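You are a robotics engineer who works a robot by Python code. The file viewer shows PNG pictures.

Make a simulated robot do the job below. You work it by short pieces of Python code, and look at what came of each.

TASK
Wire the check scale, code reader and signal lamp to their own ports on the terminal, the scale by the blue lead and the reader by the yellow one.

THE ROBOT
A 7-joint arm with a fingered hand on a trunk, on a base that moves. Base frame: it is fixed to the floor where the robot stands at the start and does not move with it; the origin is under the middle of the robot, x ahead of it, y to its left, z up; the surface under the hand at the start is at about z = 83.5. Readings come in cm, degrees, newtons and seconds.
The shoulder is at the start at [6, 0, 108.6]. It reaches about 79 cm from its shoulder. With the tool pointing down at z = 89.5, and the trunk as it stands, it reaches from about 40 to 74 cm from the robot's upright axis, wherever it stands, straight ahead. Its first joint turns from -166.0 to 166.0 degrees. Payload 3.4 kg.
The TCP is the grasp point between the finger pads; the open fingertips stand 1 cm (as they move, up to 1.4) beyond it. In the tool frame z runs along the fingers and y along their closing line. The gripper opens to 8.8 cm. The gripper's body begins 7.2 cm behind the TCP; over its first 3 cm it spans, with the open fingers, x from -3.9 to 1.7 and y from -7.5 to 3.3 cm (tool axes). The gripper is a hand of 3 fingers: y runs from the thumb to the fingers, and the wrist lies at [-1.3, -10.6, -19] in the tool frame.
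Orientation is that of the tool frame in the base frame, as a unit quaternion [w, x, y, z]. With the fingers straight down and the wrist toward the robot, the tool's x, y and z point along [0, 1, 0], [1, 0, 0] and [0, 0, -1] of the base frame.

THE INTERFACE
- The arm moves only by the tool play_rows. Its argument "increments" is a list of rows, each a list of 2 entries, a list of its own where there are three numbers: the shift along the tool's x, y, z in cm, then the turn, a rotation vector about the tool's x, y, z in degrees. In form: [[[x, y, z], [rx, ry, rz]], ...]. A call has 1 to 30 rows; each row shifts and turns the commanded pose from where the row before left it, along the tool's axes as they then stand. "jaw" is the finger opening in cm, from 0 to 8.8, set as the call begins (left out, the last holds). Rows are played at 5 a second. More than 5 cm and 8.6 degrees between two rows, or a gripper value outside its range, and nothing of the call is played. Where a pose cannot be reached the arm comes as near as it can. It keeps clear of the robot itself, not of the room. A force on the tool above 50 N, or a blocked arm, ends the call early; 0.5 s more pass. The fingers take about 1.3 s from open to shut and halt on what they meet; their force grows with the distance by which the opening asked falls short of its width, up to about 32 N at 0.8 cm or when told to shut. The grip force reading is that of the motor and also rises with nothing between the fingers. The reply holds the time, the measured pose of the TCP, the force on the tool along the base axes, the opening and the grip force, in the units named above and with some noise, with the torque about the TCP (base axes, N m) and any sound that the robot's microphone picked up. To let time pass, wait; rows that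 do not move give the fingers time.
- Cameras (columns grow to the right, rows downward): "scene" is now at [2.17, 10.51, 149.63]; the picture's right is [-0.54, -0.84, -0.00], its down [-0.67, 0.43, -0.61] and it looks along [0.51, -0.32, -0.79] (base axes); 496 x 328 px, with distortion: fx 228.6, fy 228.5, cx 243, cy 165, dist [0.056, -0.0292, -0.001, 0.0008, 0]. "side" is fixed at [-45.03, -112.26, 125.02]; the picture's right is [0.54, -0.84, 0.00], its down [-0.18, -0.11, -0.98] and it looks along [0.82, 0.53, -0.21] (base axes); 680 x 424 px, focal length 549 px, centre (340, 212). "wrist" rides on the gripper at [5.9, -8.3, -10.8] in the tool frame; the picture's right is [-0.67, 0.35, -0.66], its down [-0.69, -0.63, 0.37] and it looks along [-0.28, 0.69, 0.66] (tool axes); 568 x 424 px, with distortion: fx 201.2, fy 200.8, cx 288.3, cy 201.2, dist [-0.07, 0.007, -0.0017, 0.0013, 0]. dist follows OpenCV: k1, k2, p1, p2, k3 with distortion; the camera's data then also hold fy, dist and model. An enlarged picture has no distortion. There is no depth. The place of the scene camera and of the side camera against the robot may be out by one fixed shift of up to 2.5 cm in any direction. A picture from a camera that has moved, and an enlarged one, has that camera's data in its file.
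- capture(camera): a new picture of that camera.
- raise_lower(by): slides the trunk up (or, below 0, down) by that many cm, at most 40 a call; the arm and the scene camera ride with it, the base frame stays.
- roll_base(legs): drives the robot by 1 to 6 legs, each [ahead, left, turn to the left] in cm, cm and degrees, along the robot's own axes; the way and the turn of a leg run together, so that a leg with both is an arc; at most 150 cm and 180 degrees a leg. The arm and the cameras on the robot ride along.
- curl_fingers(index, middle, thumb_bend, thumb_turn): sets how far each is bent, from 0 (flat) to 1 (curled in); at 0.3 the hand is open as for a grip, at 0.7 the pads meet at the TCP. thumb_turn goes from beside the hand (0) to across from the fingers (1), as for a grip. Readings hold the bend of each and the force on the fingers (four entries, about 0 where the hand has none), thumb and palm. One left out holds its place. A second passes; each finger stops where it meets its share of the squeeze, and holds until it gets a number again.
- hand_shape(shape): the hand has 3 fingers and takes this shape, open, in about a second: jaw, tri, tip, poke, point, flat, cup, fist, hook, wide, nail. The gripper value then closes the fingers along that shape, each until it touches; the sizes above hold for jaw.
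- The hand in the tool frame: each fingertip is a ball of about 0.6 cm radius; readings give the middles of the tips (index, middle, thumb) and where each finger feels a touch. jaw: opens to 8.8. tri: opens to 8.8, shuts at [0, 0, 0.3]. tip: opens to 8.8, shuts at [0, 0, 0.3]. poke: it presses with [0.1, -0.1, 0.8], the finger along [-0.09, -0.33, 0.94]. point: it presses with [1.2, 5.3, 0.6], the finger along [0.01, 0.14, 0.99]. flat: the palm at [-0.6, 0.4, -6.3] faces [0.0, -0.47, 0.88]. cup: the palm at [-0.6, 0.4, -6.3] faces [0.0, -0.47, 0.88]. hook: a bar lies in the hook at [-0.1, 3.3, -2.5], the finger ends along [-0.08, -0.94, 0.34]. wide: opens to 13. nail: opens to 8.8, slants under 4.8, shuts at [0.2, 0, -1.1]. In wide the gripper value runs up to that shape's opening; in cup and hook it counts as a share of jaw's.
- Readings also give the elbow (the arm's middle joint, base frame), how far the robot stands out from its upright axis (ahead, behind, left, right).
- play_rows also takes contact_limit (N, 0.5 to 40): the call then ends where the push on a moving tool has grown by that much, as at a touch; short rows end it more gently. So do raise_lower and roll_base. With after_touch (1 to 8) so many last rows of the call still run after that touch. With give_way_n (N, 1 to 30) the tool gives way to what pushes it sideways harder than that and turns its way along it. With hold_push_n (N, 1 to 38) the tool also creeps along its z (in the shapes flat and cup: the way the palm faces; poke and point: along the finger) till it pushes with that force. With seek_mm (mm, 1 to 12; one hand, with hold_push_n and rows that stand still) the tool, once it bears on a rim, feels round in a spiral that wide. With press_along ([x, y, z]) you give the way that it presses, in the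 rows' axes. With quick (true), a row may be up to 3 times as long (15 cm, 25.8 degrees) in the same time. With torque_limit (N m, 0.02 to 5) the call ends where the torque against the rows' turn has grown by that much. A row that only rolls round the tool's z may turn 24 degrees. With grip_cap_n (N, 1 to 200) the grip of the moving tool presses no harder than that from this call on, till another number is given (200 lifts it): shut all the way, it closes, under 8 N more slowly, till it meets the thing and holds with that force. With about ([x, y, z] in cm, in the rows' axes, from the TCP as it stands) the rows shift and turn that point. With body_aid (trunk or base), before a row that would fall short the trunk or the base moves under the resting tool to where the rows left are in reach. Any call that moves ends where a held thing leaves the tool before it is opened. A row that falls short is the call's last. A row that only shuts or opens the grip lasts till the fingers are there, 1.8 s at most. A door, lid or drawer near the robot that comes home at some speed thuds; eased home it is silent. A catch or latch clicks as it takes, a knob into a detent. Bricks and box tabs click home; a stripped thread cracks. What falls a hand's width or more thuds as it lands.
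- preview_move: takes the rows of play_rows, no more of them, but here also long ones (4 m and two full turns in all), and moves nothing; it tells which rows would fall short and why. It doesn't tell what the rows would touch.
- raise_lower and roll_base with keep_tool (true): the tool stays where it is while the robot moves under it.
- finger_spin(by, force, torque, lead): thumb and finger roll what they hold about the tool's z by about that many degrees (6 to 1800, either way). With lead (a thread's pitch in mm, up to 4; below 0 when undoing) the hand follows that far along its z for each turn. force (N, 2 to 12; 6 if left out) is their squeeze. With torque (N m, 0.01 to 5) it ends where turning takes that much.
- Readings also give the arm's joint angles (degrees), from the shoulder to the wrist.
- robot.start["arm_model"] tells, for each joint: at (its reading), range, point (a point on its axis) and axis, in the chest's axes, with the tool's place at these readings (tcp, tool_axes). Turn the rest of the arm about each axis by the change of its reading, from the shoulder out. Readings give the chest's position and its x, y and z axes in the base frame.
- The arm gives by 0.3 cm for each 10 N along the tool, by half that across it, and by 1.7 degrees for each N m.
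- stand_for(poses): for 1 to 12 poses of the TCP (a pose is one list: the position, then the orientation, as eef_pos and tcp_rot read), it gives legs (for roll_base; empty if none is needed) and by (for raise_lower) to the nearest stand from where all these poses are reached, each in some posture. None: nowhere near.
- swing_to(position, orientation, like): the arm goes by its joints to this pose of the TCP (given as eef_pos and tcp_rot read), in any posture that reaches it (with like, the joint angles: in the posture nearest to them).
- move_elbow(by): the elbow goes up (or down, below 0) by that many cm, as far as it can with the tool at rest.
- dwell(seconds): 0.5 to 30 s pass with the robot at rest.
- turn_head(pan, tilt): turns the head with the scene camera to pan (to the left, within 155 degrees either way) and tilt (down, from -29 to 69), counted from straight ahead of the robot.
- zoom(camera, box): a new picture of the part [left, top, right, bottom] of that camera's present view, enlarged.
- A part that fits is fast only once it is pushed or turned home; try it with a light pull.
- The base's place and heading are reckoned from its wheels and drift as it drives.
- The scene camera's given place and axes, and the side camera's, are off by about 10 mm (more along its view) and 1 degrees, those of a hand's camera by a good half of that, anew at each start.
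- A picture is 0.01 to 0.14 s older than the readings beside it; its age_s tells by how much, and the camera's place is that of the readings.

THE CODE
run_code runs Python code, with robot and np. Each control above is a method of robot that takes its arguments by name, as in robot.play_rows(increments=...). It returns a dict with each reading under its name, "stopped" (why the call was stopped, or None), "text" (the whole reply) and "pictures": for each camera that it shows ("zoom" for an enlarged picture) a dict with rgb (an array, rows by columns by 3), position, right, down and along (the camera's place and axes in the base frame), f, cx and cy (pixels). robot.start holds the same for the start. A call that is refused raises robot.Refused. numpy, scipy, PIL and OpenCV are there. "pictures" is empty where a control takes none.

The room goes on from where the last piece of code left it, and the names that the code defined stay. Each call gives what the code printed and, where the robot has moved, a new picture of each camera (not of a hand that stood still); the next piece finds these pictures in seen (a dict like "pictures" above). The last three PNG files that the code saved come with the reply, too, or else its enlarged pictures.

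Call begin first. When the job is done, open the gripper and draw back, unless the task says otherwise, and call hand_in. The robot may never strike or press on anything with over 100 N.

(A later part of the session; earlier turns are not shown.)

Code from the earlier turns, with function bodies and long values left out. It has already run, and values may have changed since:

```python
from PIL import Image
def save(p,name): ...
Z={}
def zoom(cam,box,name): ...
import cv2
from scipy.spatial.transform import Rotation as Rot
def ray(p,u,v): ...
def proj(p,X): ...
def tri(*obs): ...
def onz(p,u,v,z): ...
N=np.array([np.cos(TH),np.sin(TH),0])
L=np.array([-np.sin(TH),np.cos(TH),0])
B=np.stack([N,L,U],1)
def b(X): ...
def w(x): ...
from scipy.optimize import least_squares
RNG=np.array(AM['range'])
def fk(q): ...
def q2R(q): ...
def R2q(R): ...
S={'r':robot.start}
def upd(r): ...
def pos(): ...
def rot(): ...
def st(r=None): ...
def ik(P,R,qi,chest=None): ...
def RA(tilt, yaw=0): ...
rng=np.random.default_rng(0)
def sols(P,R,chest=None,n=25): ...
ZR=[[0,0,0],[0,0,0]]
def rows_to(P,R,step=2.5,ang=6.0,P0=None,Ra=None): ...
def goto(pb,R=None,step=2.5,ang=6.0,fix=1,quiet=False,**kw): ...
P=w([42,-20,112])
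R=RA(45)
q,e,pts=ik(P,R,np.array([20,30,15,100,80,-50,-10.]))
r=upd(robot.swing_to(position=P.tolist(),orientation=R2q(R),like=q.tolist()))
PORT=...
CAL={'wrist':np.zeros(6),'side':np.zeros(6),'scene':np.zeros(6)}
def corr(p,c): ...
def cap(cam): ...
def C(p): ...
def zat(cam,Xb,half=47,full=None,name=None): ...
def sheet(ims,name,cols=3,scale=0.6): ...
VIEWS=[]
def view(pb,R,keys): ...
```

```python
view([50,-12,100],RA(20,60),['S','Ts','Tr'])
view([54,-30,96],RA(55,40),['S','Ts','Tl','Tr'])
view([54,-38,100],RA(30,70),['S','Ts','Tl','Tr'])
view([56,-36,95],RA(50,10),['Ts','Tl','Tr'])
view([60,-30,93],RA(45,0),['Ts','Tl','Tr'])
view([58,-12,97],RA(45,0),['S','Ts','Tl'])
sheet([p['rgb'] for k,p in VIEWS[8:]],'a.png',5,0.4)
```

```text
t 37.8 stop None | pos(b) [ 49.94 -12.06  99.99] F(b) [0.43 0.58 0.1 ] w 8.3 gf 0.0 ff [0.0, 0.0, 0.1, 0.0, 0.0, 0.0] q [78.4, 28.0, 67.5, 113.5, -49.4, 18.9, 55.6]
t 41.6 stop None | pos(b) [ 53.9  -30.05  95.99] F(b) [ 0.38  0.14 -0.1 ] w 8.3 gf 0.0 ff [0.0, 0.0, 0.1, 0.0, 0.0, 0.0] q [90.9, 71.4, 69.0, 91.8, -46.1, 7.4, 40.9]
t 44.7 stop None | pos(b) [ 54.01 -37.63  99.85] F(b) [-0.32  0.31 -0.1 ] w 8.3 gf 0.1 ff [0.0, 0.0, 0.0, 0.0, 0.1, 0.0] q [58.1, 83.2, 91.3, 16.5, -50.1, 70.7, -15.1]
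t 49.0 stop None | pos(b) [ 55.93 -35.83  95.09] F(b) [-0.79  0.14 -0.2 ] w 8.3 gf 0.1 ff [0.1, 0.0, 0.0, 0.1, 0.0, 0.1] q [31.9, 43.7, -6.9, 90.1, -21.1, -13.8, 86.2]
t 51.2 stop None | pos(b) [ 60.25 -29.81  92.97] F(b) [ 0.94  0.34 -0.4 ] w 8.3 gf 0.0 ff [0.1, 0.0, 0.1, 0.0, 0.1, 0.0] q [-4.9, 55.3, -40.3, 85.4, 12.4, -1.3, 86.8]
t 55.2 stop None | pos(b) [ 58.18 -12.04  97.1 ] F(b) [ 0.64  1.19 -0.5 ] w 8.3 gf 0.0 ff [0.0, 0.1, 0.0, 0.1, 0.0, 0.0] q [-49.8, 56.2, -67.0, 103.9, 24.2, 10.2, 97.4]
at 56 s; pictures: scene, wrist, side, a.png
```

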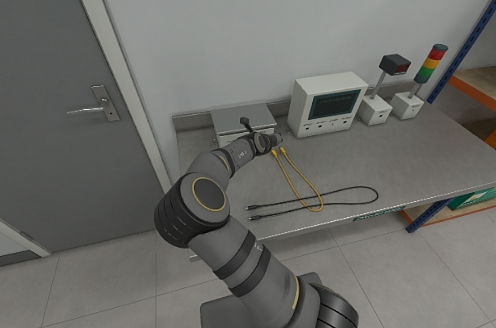

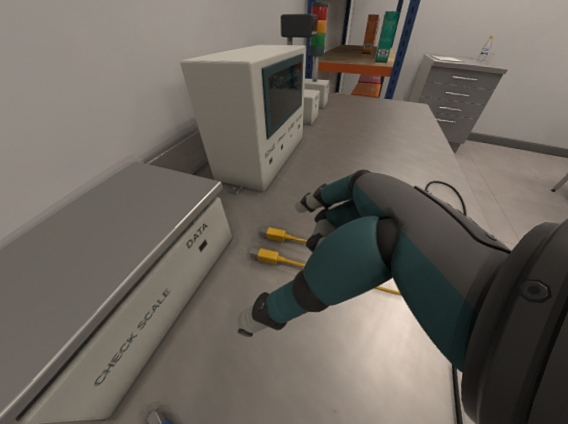

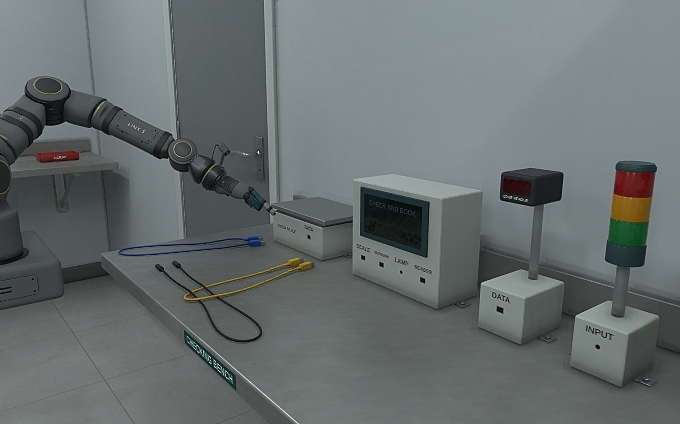

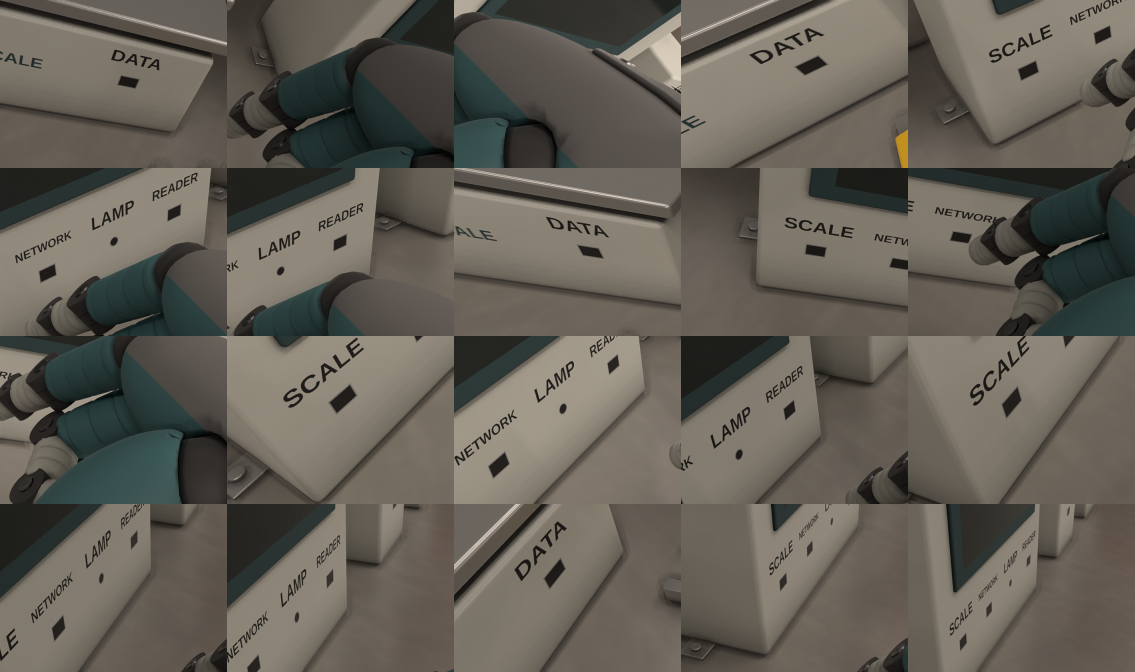

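```python
def blob(p,uv,rad=45):
    g=cv2.GaussianBlur(p['rgb'].astype(np.float32).mean(2),(0,0),0.8)
    u,v=int(uv[0]),int(uv[1]);H,W=g.shape
    win=g[max(0,v-rad):v+rad,max(0,u-rad):u+rad]
    if win.size==0: return None
    lo=np.percentile(win,0.3);hi=np.median(win)
    m=(g<lo+0.45*(hi-lo)).astype(np.uint8)
    n,lab,stt,cen=cv2.connectedComponentsWithStats(m)
    best=None
    for i in range(1,n):
        a=stt[i,4]
        if a<25 or a>6000: continue
        cs,_=cv2.findContours((lab==i).astype(np.uint8),cv2.RETR_EXTERNAL,cv2.CHAIN_APPROX_NONE)
        hull=cv2.convexHull(cs[0]);mm=np.zeros_like(m);cv2.fillConvexPoly(mm,hull,1)
        if a/mm.sum()<0.88: continue
        d=np.linalg.norm(cen[i]-uv)
        if d<rad and (best is None or d<best[0]): best=(d,cen[i],a,cs[0][:,0])
    return best
OBS=[];ims=[]
for i,(k,p) in enumerate(VIEWS):
    if i in (9,10,17,18): continue
    uv=proj(p,w(PORT[k]))[0];bb=blob(p,uv)
    im=p['rgb'].copy()
    if bb: OBS.append((k,p,bb[1]));cv2.drawMarker(im,tuple(int(round(x)) for x in bb[1]),(255,0,0),0,20,2)
    ims.append(im)
sheet(ims,'a.png',6,0.35)
keys=['S','Ts','Tl','Tr']
def res(x):
    o=[]
    for k,p,uv in OBS:
        X=w(x[6+3*keys.index(k):9+3*keys.index(k)]);pc=corr(p,x[:6])
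        o+=list((proj(pc,X)[0]-uv)/p['f']*((X-pc['position'])@pc['along']))
    return np.r_[o,x[:6]*0.02]
s=least_squares(res,np.r_[np.zeros(6),np.concatenate([PORT[k] for k in keys])],loss='soft_l1',f_scale=0.05)
print(s.x[:6]);print(s.x[6:].reshape(-1,3));print(s.fun[:-6].reshape(-1,2).T,np.sqrt(np.mean(s.fun[:-6]**2)))
J=s.jac;print(np.sqrt(np.diag(np.linalg.inv(J.T@J)))*0.04)
```

```text
[ 0.16 -0.85  0.22 -0.01  0.16  0.01]
[[ 69.77 -14.33  88.86]
 [ 69.94 -35.35  88.79]
 [ 69.94 -47.29  88.82]
 [ 69.93 -53.26  88.83]]
[[-0.   -0.01 -0.01 -0.02 -0.08 -0.05 -0.03 -0.03  0.02  0.04  0.05  0.05  0.02 -0.03 -0.01 -0.    0.03  0.01  0.03]
 [-0.01 -0.03 -0.02 -0.02 -0.01 -0.03 -0.05 -0.05  0.11  0.06  0.05  0.06 -0.02 -0.03 -0.01  0.    0.03  0.    0.06]] 0.03796634134761596
[0.09 0.15 0.14 0.14 0.12 0.09 0.05 0.06 0.17 0.08 0.09 0.14 0.09 0.11 0.14 0.11 0.16 0.14]
at 56 s; pictures: a.png
```

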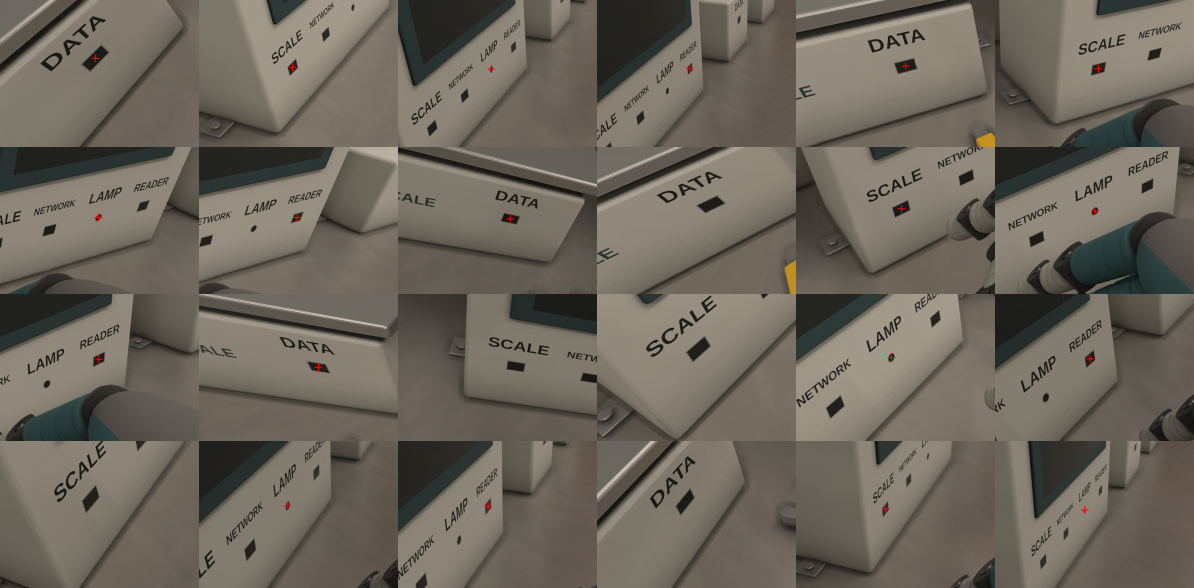

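```python
CAL['wrist']=s.x[:6].copy()
for i,k in enumerate(keys): PORT[k]=s.x[6+3*i:9+3*i].copy()
PORT['Tn']=(PORT['Ts']+PORT['Tl'])/2
keys=['S','Ts','Tn','Tl','Tr']
OBS=[]
for i,(k0,p) in enumerate(VIEWS):
    if i in (9,10,17,18): continue
    for k in keys:
        if (w(PORT[k])-p['position'])@p['along']<2: continue
        uv=proj(C(p),w(PORT[k]))[0]
        if not(35<uv[0]<533 and 35<uv[1]<389): continue
        bb=blob(p,uv,45)
        if bb and bb[0]<9: OBS.append((k,p,bb[1]))
print(len(OBS))
s=least_squares(res,np.r_[CAL['wrist'],np.concatenate([PORT[k] for k in keys])],loss='soft_l1',f_scale=0.05)
print(s.x[:6]);print(s.x[6:].reshape(-1,3));print(s.fun[:-6].reshape(-1,2).T,np.sqrt(np.mean(s.fun[:-6]**2)))
J=s.jac;print(np.sqrt(np.diag(np.linalg.inv(J.T@J)))*0.04)
CAL['wrist']=s.x[:6].copy()
for i,k in enumerate(keys): PORT[k]=s.x[6+3*i:9+3*i].copy()
def onn(p,u,v,n):
    o,d=ray(p,u,v);o,d=b(o),b(d);return o+d*(n-o[0])/d[0]
for k,p,uv in OBS[:]:
    bb=blob(p,uv,45);pts=np.array([onn(C(p),*c,PORT[k][0]) for c in bb[3]])
    if np.linalg.norm(w(PORT[k])-p['position'])<26: print(k,'size',np.ptp(pts,axis=0)[1:],(pts.max(0)+pts.min(0))/2)
upd(robot.play_rows(increments=[ZR]*6,jaw=1.4));upd(robot.dwell(seconds=0.5))
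def circ(im,p,X,rad,col=(255,0,0)):
    d=X-p['position'];d/=np.linalg.norm(d);a=np.cross(d,[0,0,1.]);a/=np.linalg.norm(a);c=np.cross(d,a)
    t=np.linspace(0,2*np.pi,40)
    uv=proj(p,X+rad*(np.outer(np.cos(t),a)+np.outer(np.sin(t),c)))
    cv2.polylines(im,[np.round(uv*16).astype(np.int32)],True,col,1,cv2.LINE_AA,4)
p=zat('wrist',b(pos()));im=p['rgb'].copy()
for f in np.array(S['r']['fingertips'])[[0,2]]:
    circ(im,C(p),pos()+rot()@f,0.6);circ(im,p,pos()+rot()@f,0.6,(0,255,0))
Image.fromarray(im).save('a.png')
```

```text
49
[ 0.21 -0.98  0.14 -0.12  0.16  0.07]
[[ 69.88 -14.36  88.89]
 [ 69.87 -35.35  88.89]
 [ 69.9  -41.36  88.88]
 [ 69.9  -47.34  88.9 ]
 [ 69.91 -53.34  88.88]]
[[-0.02 -0.   -0.   -0.   -0.   -0.01 -0.01 -0.01 -0.01 -0.03 -0.08 -0.06 -0.05 -0.04 -0.02 -0.03 -0.04 -0.04  0.02 -0.04  0.    0.03  0.03  0.04
   0.06  0.04  0.04  0.12  0.04 -0.01 -0.01 -0.02 -0.02 -0.01 -0.01 -0.01 -0.    0.    0.01  0.01  0.02 -0.    0.02  0.02  0.02  0.03  0.03  0.02
   0.02]
 [-0.02 -0.01 -0.02 -0.02 -0.03 -0.04 -0.05 -0.04 -0.06 -0.04 -0.   -0.02 -0.03 -0.03 -0.06 -0.06 -0.05 -0.06  0.1   0.09  0.08  0.07  0.07  0.05
   0.05  0.05  0.05  0.01  0.   -0.02 -0.03 -0.02 -0.01 -0.02 -0.01  0.01  0.01  0.01  0.02  0.02  0.03 -0.06  0.    0.02  0.04  0.01  0.03  0.04
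   0.05]] 0.03834539294836944
[0.06 0.09 0.08 0.08 0.07 0.06 0.05 0.04 0.1  0.04 0.04 0.1  0.05 0.05 0.09 0.06 0.06 0.09 0.07 0.09 0.09]
Ts size [1.3  0.91] [ 69.87 -35.38  88.88]
at 59 s; pictures: scene, wrist, side, a.png
```

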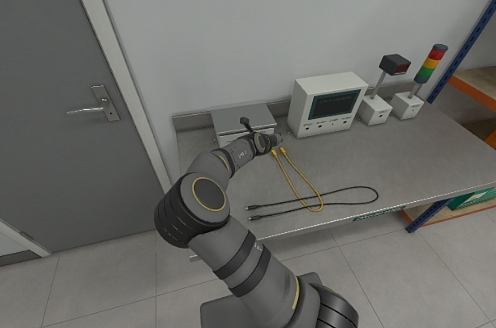

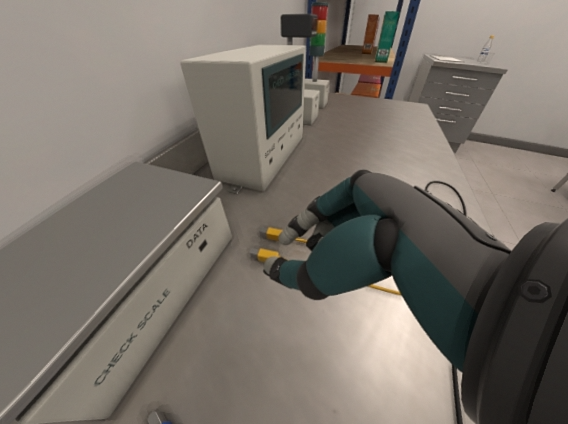

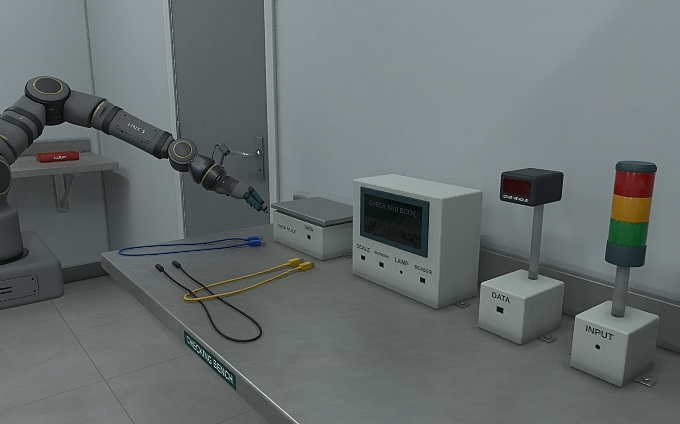

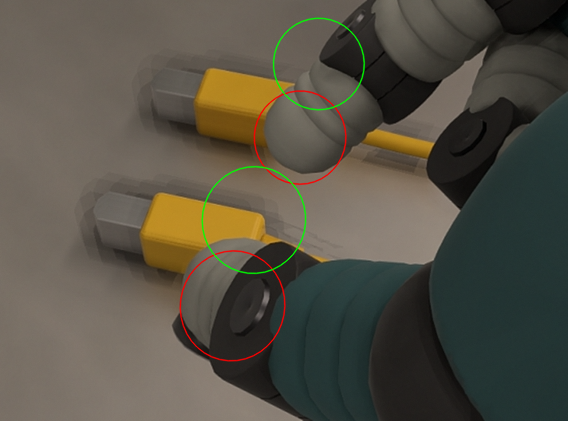

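```python
tipobs=(p,pos()+rot()@np.array(S['r']['fingertips'][0]),np.array([308,130.]))
def res2(x):
    p,X,uv=tipobs;pc=corr(p,x[:6])
    return np.r_[res(x),2*(proj(pc,X)[0]-uv)/p['f']*((X-pc['position'])@pc['along'])]
s=least_squares(res2,s.x)
print(s.x[:6]);print(s.x[6:].reshape(-1,3));print(np.sqrt(np.mean(s.fun[:-8]**2)),s.fun[-2:])
CAL['wrist']=s.x[:6].copy()
for i,k in enumerate(keys): PORT[k]=s.x[6+3*i:9+3*i].copy()
goto([57,3,92],RA(45,-10));upd(robot.dwell(seconds=0.5))
zat('wrist',[64.5,3.5,84.7],half=60,name='b1')
goto([57,9,92],RA(45,-40));upd(robot.dwell(seconds=0.5))
zat('wrist',[64.5,3.5,84.7],half=60,name='b2')
```

```text
[ 0.09 -0.86  0.24 -0.05  0.26  0.02]
[[ 69.88 -14.34  88.79]
 [ 69.9  -35.31  88.8 ]
 [ 69.92 -41.29  88.81]
 [ 69.92 -47.26  88.83]
 [ 69.92 -53.25  88.83]]
0.039040227571223274 [-0.04  0.02]
t 61.1 stop None | pos(b) [56.79  3.03 91.99] F(b) [-0.54  0.02  0.1 ] w 1.42 gf 0.0 ff [0.0, 0.1, 0.1, 0.0, 0.0, 0.0] q [-70.2, 80.0, -74.7, 91.8, 26.7, 38.8, 128.9]
t 64.1 stop None | pos(b) [57.03  8.96 91.86] F(b) [-0.72  0.81 -0.5 ] w 1.42 gf 0.1 ff [0.1, 0.0, 0.1, 0.0, 0.1, 0.0] q [-47.0, 89.9, -77.6, 34.7, 25.5, 93.8, 159.5]
at 65 s; pictures: scene, wrist, side, b1.png, b2.png
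```

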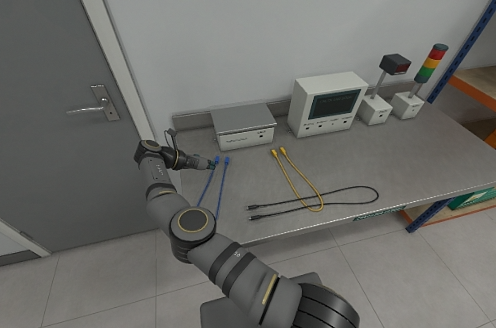

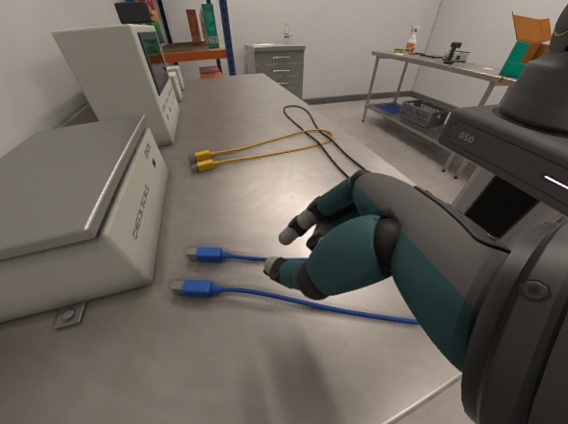

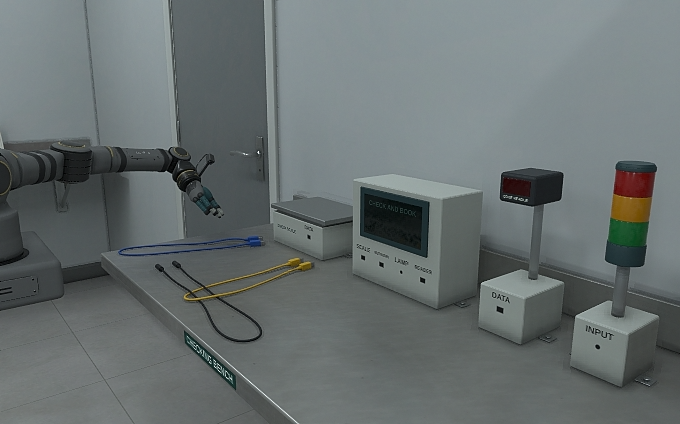

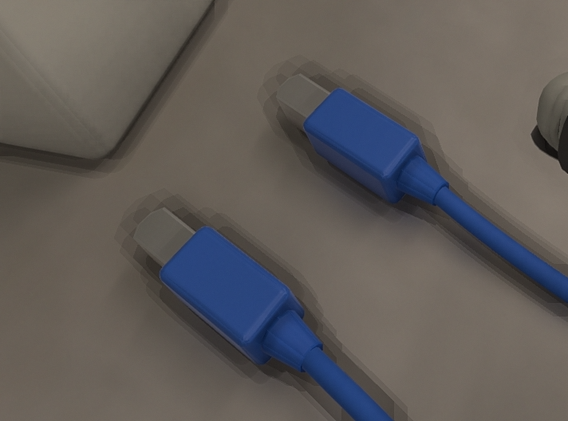

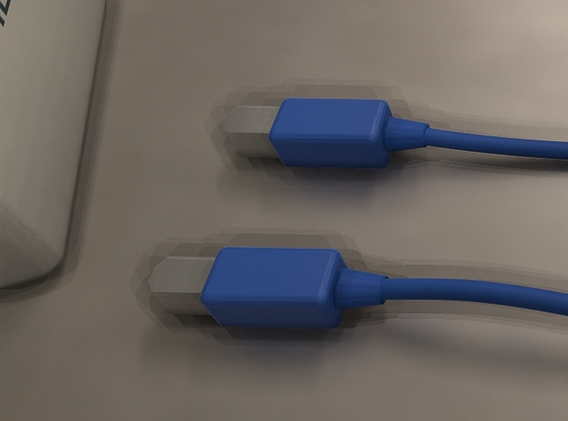

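```python
def hsvmask(p,col):
    im=p['rgb'].astype(np.float32);r,g,bl=im[...,0],im[...,1],im[...,2]
    if col=='blue': v=(bl-r)/(bl+r+10);m=(v>0.17)&((bl-g)/(bl+g+10)>0.1)
    elif col=='yellow': v=(r-bl)/(r+bl+10);m=v>0.36
    else: m=im.mean(2)<col
    return cv2.morphologyEx(m.astype(np.uint8),cv2.MORPH_OPEN,np.ones((3,3),np.uint8))
def contour(p,col):
    m=hsvmask(p,col);m2=cv2.resize(cv2.GaussianBlur(m.astype(np.float32),(0,0),1),None,fx=2,fy=2)>0.5
    cs,_=cv2.findContours(m2.astype(np.uint8),cv2.RETR_LIST,cv2.CHAIN_APPROX_NONE)
    return (np.concatenate([c[:,0] for c in cs if len(c)>40]).astype(float)[::3]+0.5)/2-0.5
_d=np.array([[np.cos(a)*np.cos(e),np.sin(a)*np.cos(e),np.sin(e)] for a in np.linspace(0,np.pi/2,4) for e in np.linspace(0,np.pi/2,4)])
SG=np.array([[i,j,k] for i in(-1,1) for j in(-1,1) for k in(-1,1)])
def rbox(dim,r=0.13,c=(0,0,0)):
    h=np.array(dim)/2-r
    return np.concatenate([s_*(h+r*_d) for s_ in SG])+c
def cyl(x0,x1,r0,r1):
    t=np.linspace(0,2*np.pi,24,endpoint=False)
    return np.concatenate([np.c_[np.full(24,x),r*np.cos(t),r*np.sin(t)] for x,r in((x0,r0),(x1,r1))])
def hull(p,X):
    uv=proj(p,X);return uv[cv2.convexHull(uv.astype(np.float32),returnPoints=False)[:,0]]
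def sd(h,P):
    e=np.roll(h,-1,0)-h;ln=np.linalg.norm(e,axis=1);k=ln>1e-6;h,e,ln=h[k],e[k],ln[k]
    n=np.c_[e[:,1],-e[:,0]]/ln[:,None]
    if ((h.mean(0)-h)*n).sum()>0: n=-n
    return ((P[:,None]-h[None])*n[None]).sum(2).max(1)
def Rp(yaw,pitch,roll): return B@Rot.from_euler('ZYX',[yaw,-pitch,roll],degrees=True).as_matrix()
def place(X,x): return w(x[:3])+X@Rp(*x[3:6]).T
def draw(p,x,parts,im=None):
    im=p['rgb'].copy() if im is None else im
    for X in parts: cv2.polylines(im,[np.round(hull(C(p),place(X,x))*16).astype(np.int32)],True,(255,40,40),1,cv2.LINE_AA,4)
    return im
b1,b2=C(Z['b1']),C(Z['b2'])
for nm,a_,c_ in [('FL',(160,271),(201,295)),('FR',(207,226),(220,248)),('RR',(290,291),(340,251)),('RL',(243,342),(328,303)),('RLb',(262,365),(335,327)),('bootend',(312,358),(384,291)),('noseFR',(163,208),(168,256)),('noseFL',(135,234),(149,283)),
                 ('FL',(303,125),(269,135)),('FR',(340,88),(286,99)),('RR',(420,140),(386,101)),('RL',(383,180),(375,139)),('bootend',(441,194),(428,135)),('noseFR',(302,74),(239,106))]:
    X,e=tri((b1,*a_),(b2,*c_));print(nm,b(X),e)
```

```text
FL [66.21  5.75 85.65] [0.03, 0.03]
FR [65.95  4.62 85.35] [0.05, 0.05]
RR [63.45  5.59 85.4 ] [0.01, 0.01]
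RL [63.78  6.72 85.57] [0.06, 0.06]
RLb [63.9   6.67 84.2 ] [0.03, 0.03]
bootend [62.72  6.49 84.74] [0.02, 0.02]
noseFR [66.99  4.51 85.52] [0.02, 0.02]
noseFL [67.24  5.13 85.63] [0.07, 0.07]
FL [64.81  2.17 85.67] [0.04, 0.04]
FR [64.48  0.98 85.42] [0.02, 0.02]
RR [62.06  1.91 85.4 ] [0.05, 0.05]
RL [62.41  3.11 85.64] [0.02, 0.02]
bootend [61.26  2.87 84.86] [0.01, 0.01]
noseFR [65.64  0.73 85.34] [0.02, 0.02]
at 65 s; pictures: none, as the robot has not moved
```

```python
def model(dim,kind='box'):
    Lb=dim[0]
    body=rbox(dim) if kind=='box' else cyl(-Lb/2,Lb/2,dim[1]/2,dim[1]/2)
    return [body,cyl(-Lb/2-0.8,-Lb/2,0.28,0.45)]
def near_pts(p,col,x,parts,tol,excl=None):
    P=contour(p,col);pc=C(p)
    sc=((w(x[:3])-pc['position'])@pc['along'])/p['f']
    d=sd(hull(pc,place(parts[0],x)),P)*sc
    db=sd(hull(pc,place(parts[1],x)),P)*sc
    k=(np.abs(d)<tol)&(db>0.12)
    if excl is not None: k&=~excl(p,P)
    return P[k],sc
def fitplug(ps,col,x,dim,freedim=False,prior=None,kind='box',tols=(0.35,0.2,0.1),excl=None):
    x=np.array(x,float);dim=np.array(dim,float);x0=x.copy()
    prior=np.array([0.01]*3+[0.001]*3) if prior is None else np.array(prior)
    for tol in tols:
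        sel=[near_pts(p,col,x,model(dim,kind),tol,excl) for p in ps];pcs=[C(p) for p in ps]
        def f(v):
            body=model(v[6:] if freedim else dim,kind)[0]
            return np.concatenate([sd(hull(pc,place(body,v[:6])),P)*sc for pc,(P,sc) in zip(pcs,sel) if len(P)]+[(v[:6]-x0)*prior])
        s=least_squares(f,np.r_[x,dim] if freedim else x,loss='cauchy',f_scale=0.02,x_scale=[1,1,1,20,20,20]+[1,1,1]*freedim,diff_step=None)
        x=s.x[:6]
        if freedim: dim=s.x[6:]
    print('fit',x,dim,'med',np.median(np.abs(s.fun)).round(3),[len(P) for P,_ in sel])
    return x,dim
xb1,d1=fitplug([Z['b1'],Z['b2']],'blue',[64.85,5.65,84.85,-20,0,0],[2.6,1.4,1.2],True)
xb2,d2=fitplug([Z['b1'],Z['b2']],'blue',[63.45,2.05,84.85,-20,0,0],[2.6,1.4,1.2],True)
sheet([draw(Z[k],xb2,model(d2),draw(Z[k],xb1,model(d1))) for k in('b1','b2')],'a.png',2,1)
```

```text
fit [ 64.9    5.66  84.85 -21.    -0.5   -0.76] [2.66 1.23 1.43] med 0.007 [210, 223]
fit [ 63.48   2.02  84.89 -21.48  -0.81   0.5 ] [2.68 1.23 1.4 ] med 0.006 [174, 191]
at 65 s; pictures: a.png
```

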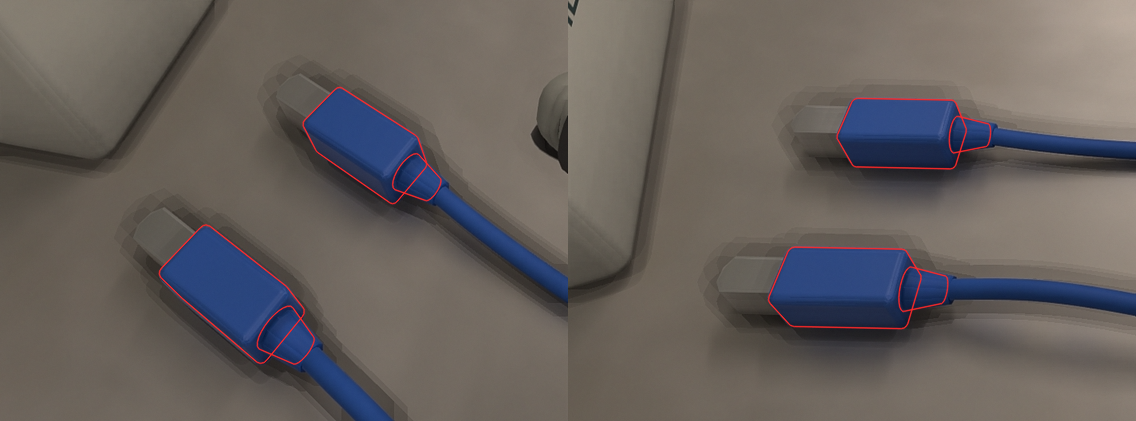

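```python
def rectify(p,c,half=1.5,px=100,ax=((0,-1,0),(0,0,-1))):
    n=int(2*half*px);g=(np.arange(n)-n/2)/px
    X=np.array(c)+g[None,:,None]*np.array(ax[0])+g[:,None,None]*np.array(ax[1])
    uv=proj(C(p),X.reshape(-1,3)@B.T).reshape(n,n,2).astype(np.float32)
    return cv2.remap(p['rgb'],uv[...,0],uv[...,1],cv2.INTER_CUBIC)
ims=[]
for k in keys:
    o=sorted([(np.linalg.norm(w(PORT[k])-p['position'])/abs((ray(p,*uv)[1]@N)),i) for i,(kk,p,uv) in enumerate(OBS) if kk==k])
    im=rectify(OBS[o[0][1]][1],PORT[k],1.2);ims.append(im)
    g=im.mean(2);m=g<(g[120,120]+np.median(g))/2
    n_,lab,stt,cen=cv2.connectedComponentsWithStats(m.astype(np.uint8));print(k,stt[lab[120,120]])
sheet(ims,'a.png',5,1)
ims=[]
for k in('b1','b2'):
    for x in (xb1,xb2):
        nose=rbox([1.1,0.8,1.0],0.02,(1.33+0.55,0,0))
        uv=proj(C(Z[k]),place(np.array([[1.7,0,0]]),x))[0].astype(int)
        for im in (Z[k]['rgb'],draw(Z[k],x,[nose])):
            im=np.clip((im.astype(float)-40)*2,0,255).astype(np.uint8)
            ims.append(cv2.resize(im[uv[1]-55:uv[1]+55,uv[0]-55:uv[0]+55],None,fx=2.7,fy=2.7,interpolation=cv2.INTER_CUBIC))
sheet(ims,'b.png',4,1)
zoom('side',[232,228,272,253],'c')
```

```text
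S [   59    79   132    92 11971]
Ts [   57    78   131    92 11758]
Tn [   56    79   132    92 11845]
Tl [  87   91   70   67 3488]
Tr [   46    66   133    92 11933]
at 65 s; pictures: a.png, b.png, c.png
```

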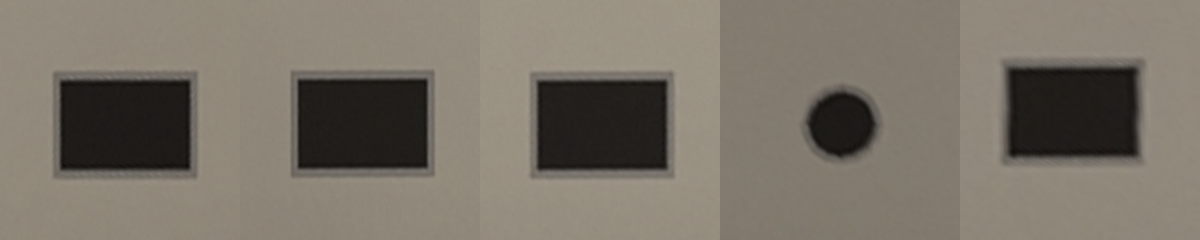

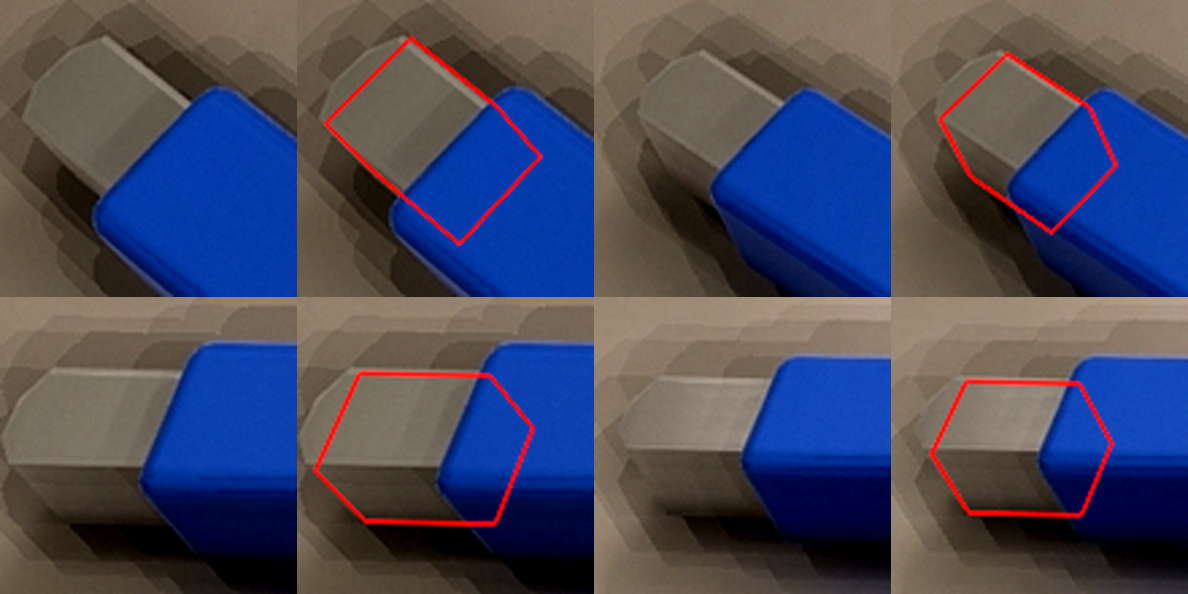

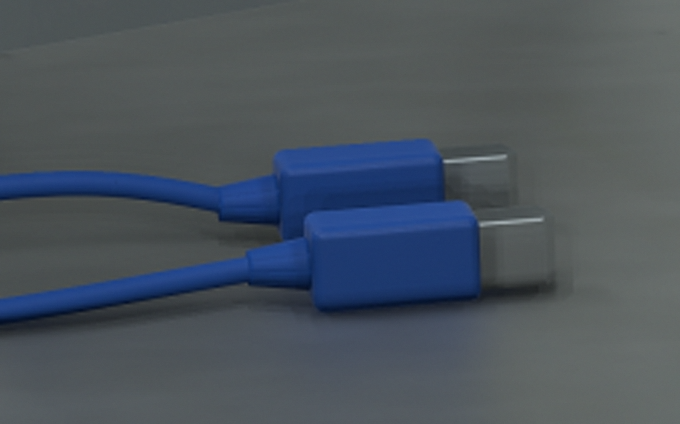

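```python
BLUE=np.array([2.67,1.23,1.42])
goto([50,0,100],RA(45,0))
r=upd(robot.roll_base(legs=[[2,-20,0]]));st();print(b(r['chest position']),r['robot x, y, heading'])
goto([56,-24,92],RA(45,30));upd(robot.dwell(seconds=0.5))
zat('wrist',[63.5,-20,84.7],half=60,name='y1')
goto([57,-17,92],RA(45,-15));upd(robot.dwell(seconds=0.5))
zat('wrist',[63.5,-20,84.7],half=60,name='y2')
```

```text
t 67.5 stop None | pos(b) [ 50.04   0.02 100.08] F(b) [-1.16 -0.31  0.  ] w 1.42 gf 0.0 ff [0.1, 0.0, 0.1, 0.0, 0.0, 0.0] q [-86.6, 59.3, -84.1, 120.4, 20.2, 22.0, 112.4]
t 69.4 stop None | pos(b) [ 51.99 -20.21  99.99] F(b) [ 0.44 -0.05  0.  ] w 1.42 gf 0.1 ff [0.0, 0.0, 0.0, 0.1, 0.1, 0.1] q [-86.6, 59.3, -84.1, 120.4, 20.2, 22.0, 112.4]
[ -1.15 -20.46 108.51] [-7.86, -19.0, -20.4]
t 71.6 stop None | pos(b) [ 55.95 -23.88  92.05] F(b) [-0.52  0.56 -0.2 ] w 1.42 gf 0.1 ff [0.1, 0.0, 0.0, 0.1, 0.1, 0.0] q [-41.8, 38.8, -47.2, 122.9, -4.6, -23.4, 95.6]
t 74.8 stop None | pos(b) [ 57.21 -17.06  91.92] F(b) [ 0.01 -0.32  0.2 ] w 1.42 gf 0.1 ff [0.1, 0.1, 0.0, 0.0, 0.0, 0.0] q [-72.8, 84.4, -78.2, 91.6, 31.1, 45.6, 130.6]
at 75 s; pictures: scene, wrist, side, y1.png, y2.png
```

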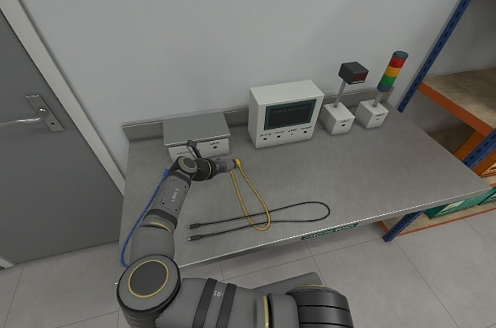

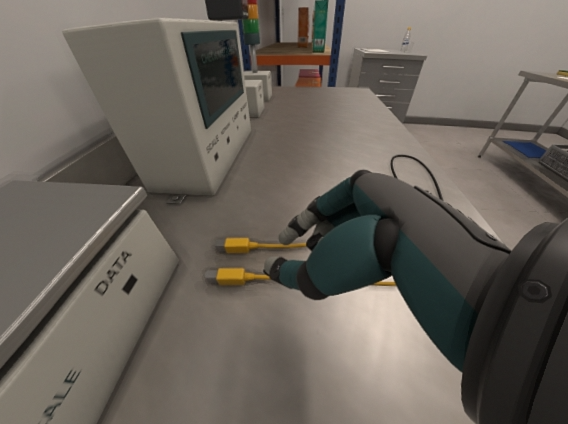

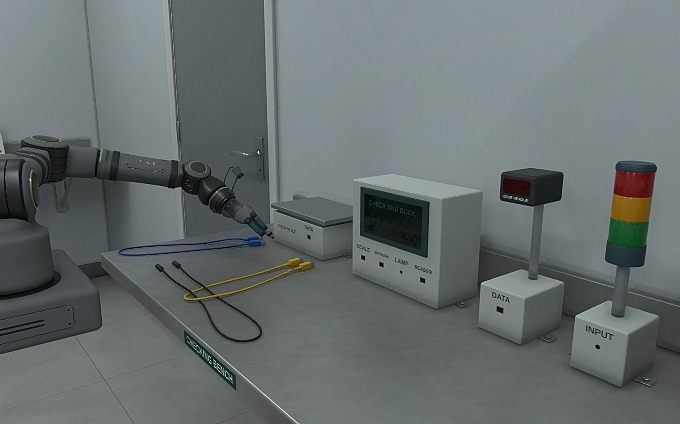

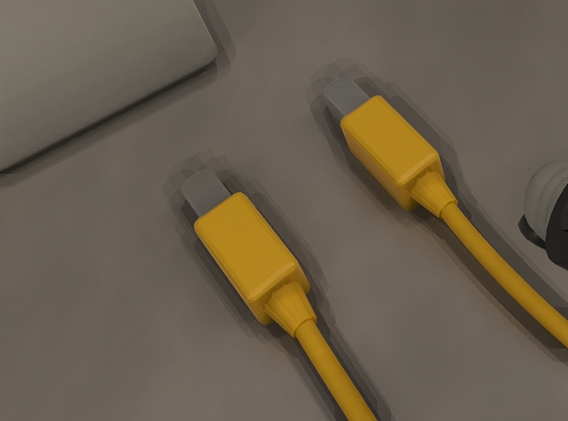

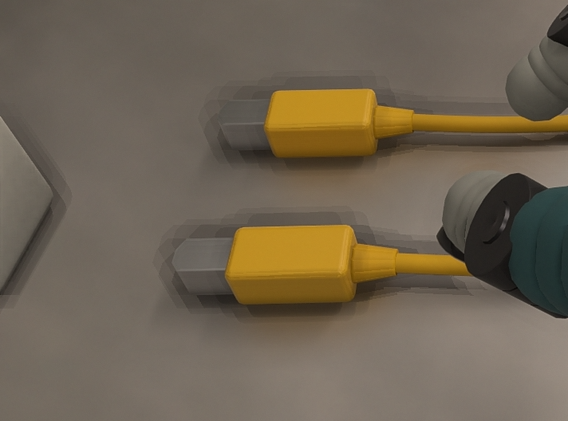

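```python
a1,a2=C(Z['y1']),C(Z['y2'])
X1=b(tri((a1,250,258),(a2,292,264))[0]);X2=b(tri((a1,391,152),(a2,321,123))[0]);print(X1,X2)
xy1,d1=fitplug([Z['y1'],Z['y2']],'yellow',[*X1,10,0,0],BLUE,True)
xy2,d2=fitplug([Z['y1'],Z['y2']],'yellow',[*X2,10,0,0],BLUE,True)
nose=rbox([1.2,0.8,1.17],0.02,(1.33+0.6,0,0))
sheet([draw(Z[k],xy2,model(d2)+[nose],draw(Z[k],xy1,model(d1)+[nose])) for k in('y1','y2')],'a.png',2,1)
def RI(tilt=45,yaw=0,roll=90):
    d=np.cos(np.radians(yaw))*N+np.sin(np.radians(yaw))*L
    return Rot.from_rotvec(d*np.radians(roll)).as_matrix()@RA(tilt,yaw)
print(B.T@RI())
for dl in (-10,0,10,20):
    ch=w([-1.15,-71+dl,108.5])
    q,e,pts=ik(w([68,-71,88.8]),RI(),np.array([20,60,0,70,0,0,0.]),ch);print(dl,q.round(0),round(e,2),b(pts[3]),b(pts[5]))
```

```text
[ 63.14 -18.55  84.39] [ 63.6  -22.55  84.39]
fit [ 63.11 -18.57  84.43   6.18  -1.25   0.41] [2.75 1.27 1.47] med 0.009 [181, 214]
fit [ 63.51 -22.52  84.5    5.57  -0.86   1.56] [2.78 1.24 1.47] med 0.01 [168, 187]
[[ 0.71 -0.    0.71]
 [-0.71 -0.    0.71]
 [ 0.   -1.   -0.  ]]
-10 [21. 64. 29. 75. 54. 23. 73.] 0.0 [ 28.55 -88.65 117.24] [ 53.67 -83.52  99.38]
0 [29. 66. 25. 69. 49. 35. 74.] 0.0 [ 27.48 -82.08 116.35] [ 53.67 -83.52  99.38]
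10 [34. 73. 21. 52. 42. 49. 77.] 0.0 [ 26.94 -74.74 112.96] [ 53.67 -83.52  99.38]
20 [34. 91.  5. 14. 50. 70. 85.] 1.44 [ 26.59 -65.38 104.44] [ 52.32 -82.42  99.57]
at 75 s; pictures: a.png
```

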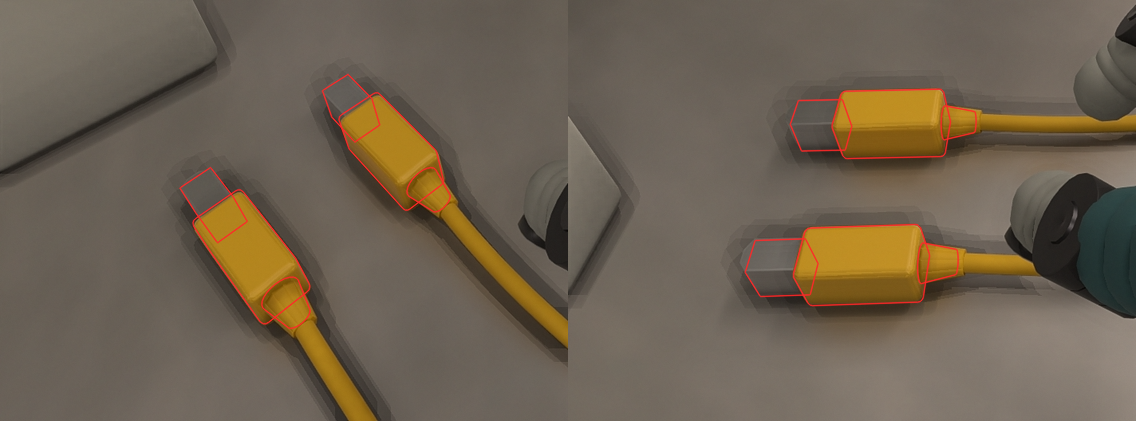

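```python
def shift(db,n=1,**kw):
    d=(rot().T@w(db)/n).tolist()
    return upd(robot.play_rows(increments=[[d,[0,0,0]]]*n,**kw))
upd(robot.play_rows(increments=[ZR]*3,jaw=2.4))
goto([60,-32,91],RA(45,5))
goto([60,-32,86],RA(45,5))
r=shift([0,0,-2.4],24,contact_limit=2.5);print(r['text'])
r=upd(robot.dwell(seconds=1));print(r['text'])
print([b(pos()+rot()@f) for f in np.array(r['fingertips'])])
zat('side',b(pos())+[-3,0,3],half=60,name='a')
```

```text
t 79.0 stop None | pos(b) [ 60.07 -32.02  91.07] F(b) [-0.46  0.68  0.4 ] w 2.49 gf 0.1 ff [0.0, 0.0, 0.0, 0.1, 0.0, 0.1] q [-43.1, 58.2, -56.3, 105.7, 26.0, -3.0, 93.4]
t 80.6 stop None | pos(b) [ 59.93 -32.02  85.96] F(b) [ 0.61 -0.21 -0.1 ] w 2.49 gf 0.1 ff [0.0, 0.0, 0.1, 0.0, 0.0, 0.1] q [-40.4, 65.7, -52.1, 102.7, 29.7, -6.1, 95.5]
t: 84.8
eef_pos: [45.51, -50.33, 84.38]
tcp_rot: [0.048, 0.916, -0.123, 0.379]
ft_force: [1.0, 0.3, 2.9]
torque: [-0.03, -0.01, 0.0]
width: 2.52
gripper_force: 0.1
shape: tip
bend: [0.59, 0.93, 0.59, 1.0]
finger forces: [1.4, 0.1, 0.0, 0.0, 0.5, 0.1]
fingertips: [[0.0, 1.85, 0.25], [-0.74, -0.28, -3.9], [-0.03, -1.91, 0.23]]
touch: [[-0.38, 1.83, 0.9], -, [-0.31, -1.99, 0.96]]
joint angles: [-39.8, 68.0, -51.0, 101.8, 30.8, -7.1, 96.0]
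elbow: [22.01, -15.4, 116.66]
joints allow a turn about the tool's z of: [170.0, -340.0]
trunk travel left (down, up): [-56.0, 3.0]
robot x, y, heading: [-7.86, -18.98, -20.4]
stands out: [62.4, 27.4, 27.3, 28.1]
chest position: [-7.93, -19.02, 108.67]
chest axes: [[0.9378, -0.3471, 0.0001], [0.3471, 0.9378, -0.0008], [0.0002, 0.0007, 1.0]]
head pan, tilt: [-14.9, 47.9]
stopped in row 18: the force on the tool changed by as much as was asked; the commanded pose now lies on the row's line, as far along as the tool got
t: 85.8
eef_pos: [45.46, -50.26, 84.45]
tcp_rot: [0.048, 0.916, -0.123, 0.379]
ft_force: [0.6, 0.5, 2.4]
mean force: [0.26, 0.02, 2.81]
torque: [0.02, -0.05, 0.05]
width: 2.24
gripper_force: 0.0
shape: tip
bend: [0.58, 0.93, 0.59, 1.0]
finger forces: [0.8, 0.0, 0.0, 0.1, 2.3, 0.1]
fingertips: [[0.04, 1.82, 0.35], [-0.74, -0.28, -3.9], [-0.03, -1.91, 0.23]]
touch: [[-0.42, 1.93, 0.98], -, [-0.5, -1.96, 0.89]]
joint angles: [-39.9, 68.0, -51.0, 101.9, 30.8, -7.1, 96.0]
elbow: [21.9, -15.23, 116.42]
trunk travel left (down, up): [-56.0, 3.0]
robot x, y, heading: [-7.86, -18.98, -20.4]
stands out: [62.4, 27.4, 27.3, 28.1]
chest position: [-7.95, -19.01, 108.67]
chest axes: [[0.9378, -0.3471, 0.0003], [0.3471, 0.9378, -0.0008], [0.0, 0.0009, 1.0]]
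head pan, tilt: [-14.9, 47.9]
[array([ 60.22, -33.68,  84.22]), array([ 56.51, -31.89,  86.69]), array([ 59.78, -29.97,  84.28])]
at 86 s; pictures: scene, wrist, side, a.png
```

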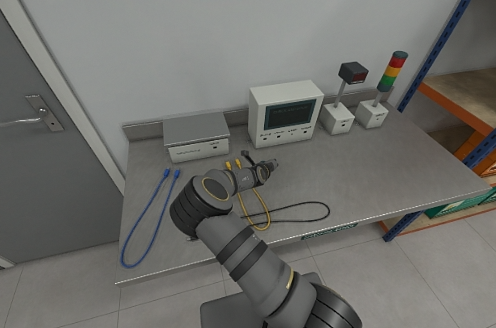

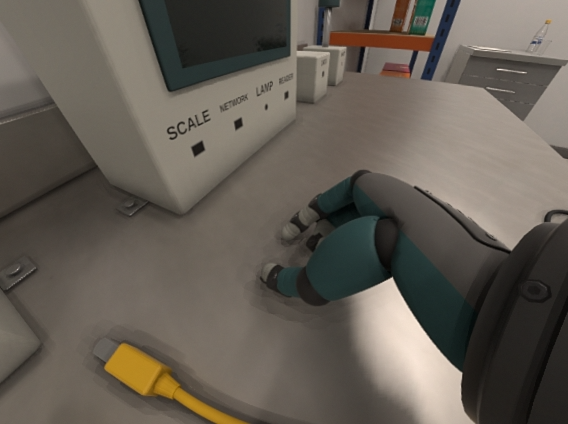

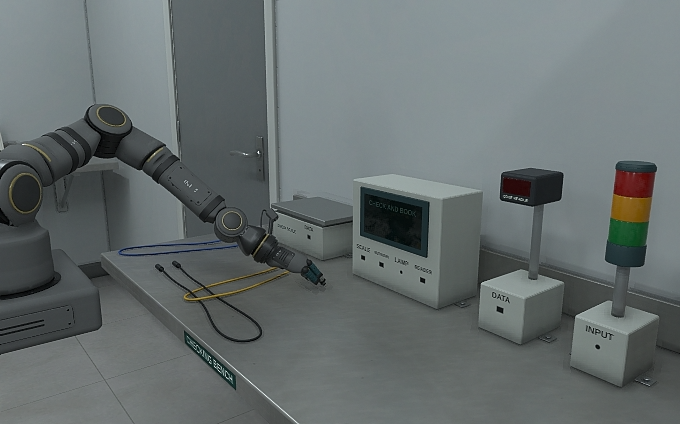

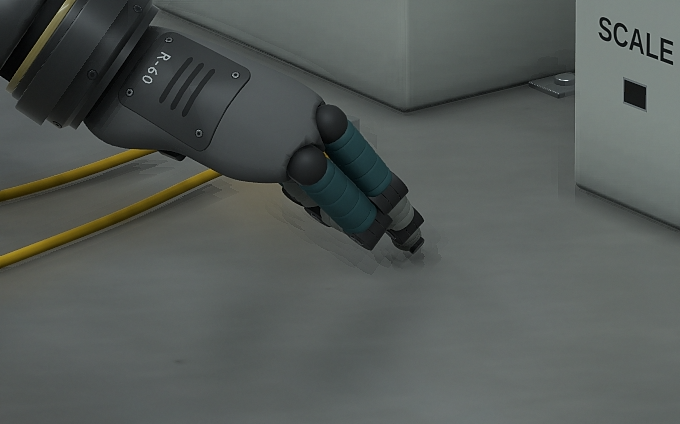

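```python
TZ=83.55
shift([0,0,10],5)
upd(robot.play_rows(increments=[ZR]*3,jaw=1.2))
V2=[]
def view2(pb,R,ks):
    goto(pb,R);upd(robot.dwell(seconds=0.5));f=cap('wrist')
    for k in ks:
        p=zat('wrist',PORT[k],full=f,half=60)
        if p is not None: V2.append((k,p))
view2([60,-35,95],RI(45,0,0),['Ts','Tl'])
view2([60,-35,95],RI(45,0,45),['S','Ts','Tl'])
view2([60,-35,95],RI(45,0,90),['S','Ts','Tn'])
view2([58,-38,96],RI(45,-35,90),['S','Ts','Tl'])
view2([62,-42,92],RI(45,0,90),['Ts','Tn','Tl'])
sheet([p['rgb'] for k,p in V2],'a.png',5,0.4)
goto([62,-42,90],RI())
r=shift([0,0,-3],24,contact_limit=2.5);print(r['text'])
r=upd(robot.dwell(seconds=1));st();print(r.get('touch'))
zat('side',b(pos())+[-3,0,3],half=60,name='b')
```

```text
t 90.9 stop None | pos(b) [ 59.94 -34.94  95.05] F(b) [ 0.4   0.36 -0.9 ] w 1.06 gf 0.0 ff [0.1, 0.1, 0.1, 0.0, 0.0, 0.0] q [-43.4, 56.7, -62.7, 103.2, 28.2, 5.4, 91.3]
t 94.2 stop None | pos(b) [ 59.9  -34.92  94.97] F(b) [-0.23 -0.83 -0.4 ] w 1.06 gf 0.0 ff [0.0, 0.0, 0.0, 0.0, 0.1, 0.0] q [12.4, 34.4, -10.3, 95.1, 42.7, 22.9, 65.0]
t 98.0 stop None | pos(b) [ 60.   -34.82  94.97] F(b) [0.72 0.37 0.4 ] w 1.06 gf 0.0 ff [0.1, 0.0, 0.1, 0.0, 0.1, 0.1] q [36.6, 51.5, 5.4, 76.9, 60.1, 58.4, 63.9]
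t 100.9 stop None | pos(b) [ 58.09 -38.01  96.06] F(b) [-0.78  0.68 -0.8 ] w 1.06 gf 0.0 ff [0.0, 0.1, 0.0, 0.0, 0.0, 0.0] q [40.5, 33.7, 13.2, 107.9, 98.2, 25.8, 48.6]
t 104.4 stop None | pos(b) [ 61.95 -42.01  92.07] F(b) [ 0.42 -0.27 -0.3 ] w 1.06 gf 0.1 ff [0.0, 0.0, 0.0, 0.0, 0.0, 0.1] q [39.2, 69.2, 2.7, 49.7, 56.4, 67.1, 69.9]
t 106.3 stop None | pos(b) [ 62.07 -42.18  90.  ] F(b) [-0.47 -1.34 -1.  ] w 1.06 gf 0.2 ff [0.1, 0.0, 0.0, 0.1, 0.0, 0.0] q [39.3, 72.4, 2.9, 47.5, 56.5, 66.6, 68.9]
t: 111.5
eef_pos: [44.15, -60.68, 87.17]
tcp_rot: [0.597, -0.597, 0.377, -0.381]
ft_force: [0.2, -0.5, 0.4]
torque: [0.0, 0.0, -0.02]
width: 1.06
gripper_force: 0.1
shape: tip
bend: [0.64, 0.93, 0.66, 1.0]
finger forces: [0.1, 0.0, 0.0, 0.0, 0.0, 0.0]
fingertips: [[-0.01, 1.28, 0.26], [-0.69, -0.35, -4.06], [0.01, -1.32, 0.31]]
joint angles: [39.3, 77.3, 3.2, 44.1, 56.6, 65.9, 67.6]
elbow: [10.99, -43.91, 111.14]
joints allow a turn about the tool's z of: [10.0, -130.0]
trunk travel left (down, up): [-56.0, 3.0]
robot x, y, heading: [-7.86, -18.98, -20.4]
stands out: [64.4, 27.4, 27.3, 38.9]
chest position: [-7.92, -19.15, 108.58]
chest axes: [[0.9378, -0.3471, 0.0], [0.3471, 0.9378, 0.0001], [0.0, -0.0001, 1.0]]
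head pan, tilt: [-14.9, 47.9]
t 112.5 stop None | pos(b) [ 62.1  -42.1   87.16] F(b) [ 0.44 -0.05 -0.6 ] w 1.06 gf 0.1 ff [0.0, 0.0, 0.1, 0.0, 0.0, 0.1] q [39.3, 77.3, 3.2, 44.2, 56.6, 65.8, 67.6]
None
at 113 s; pictures: scene, wrist, side, a.png, b.png
```

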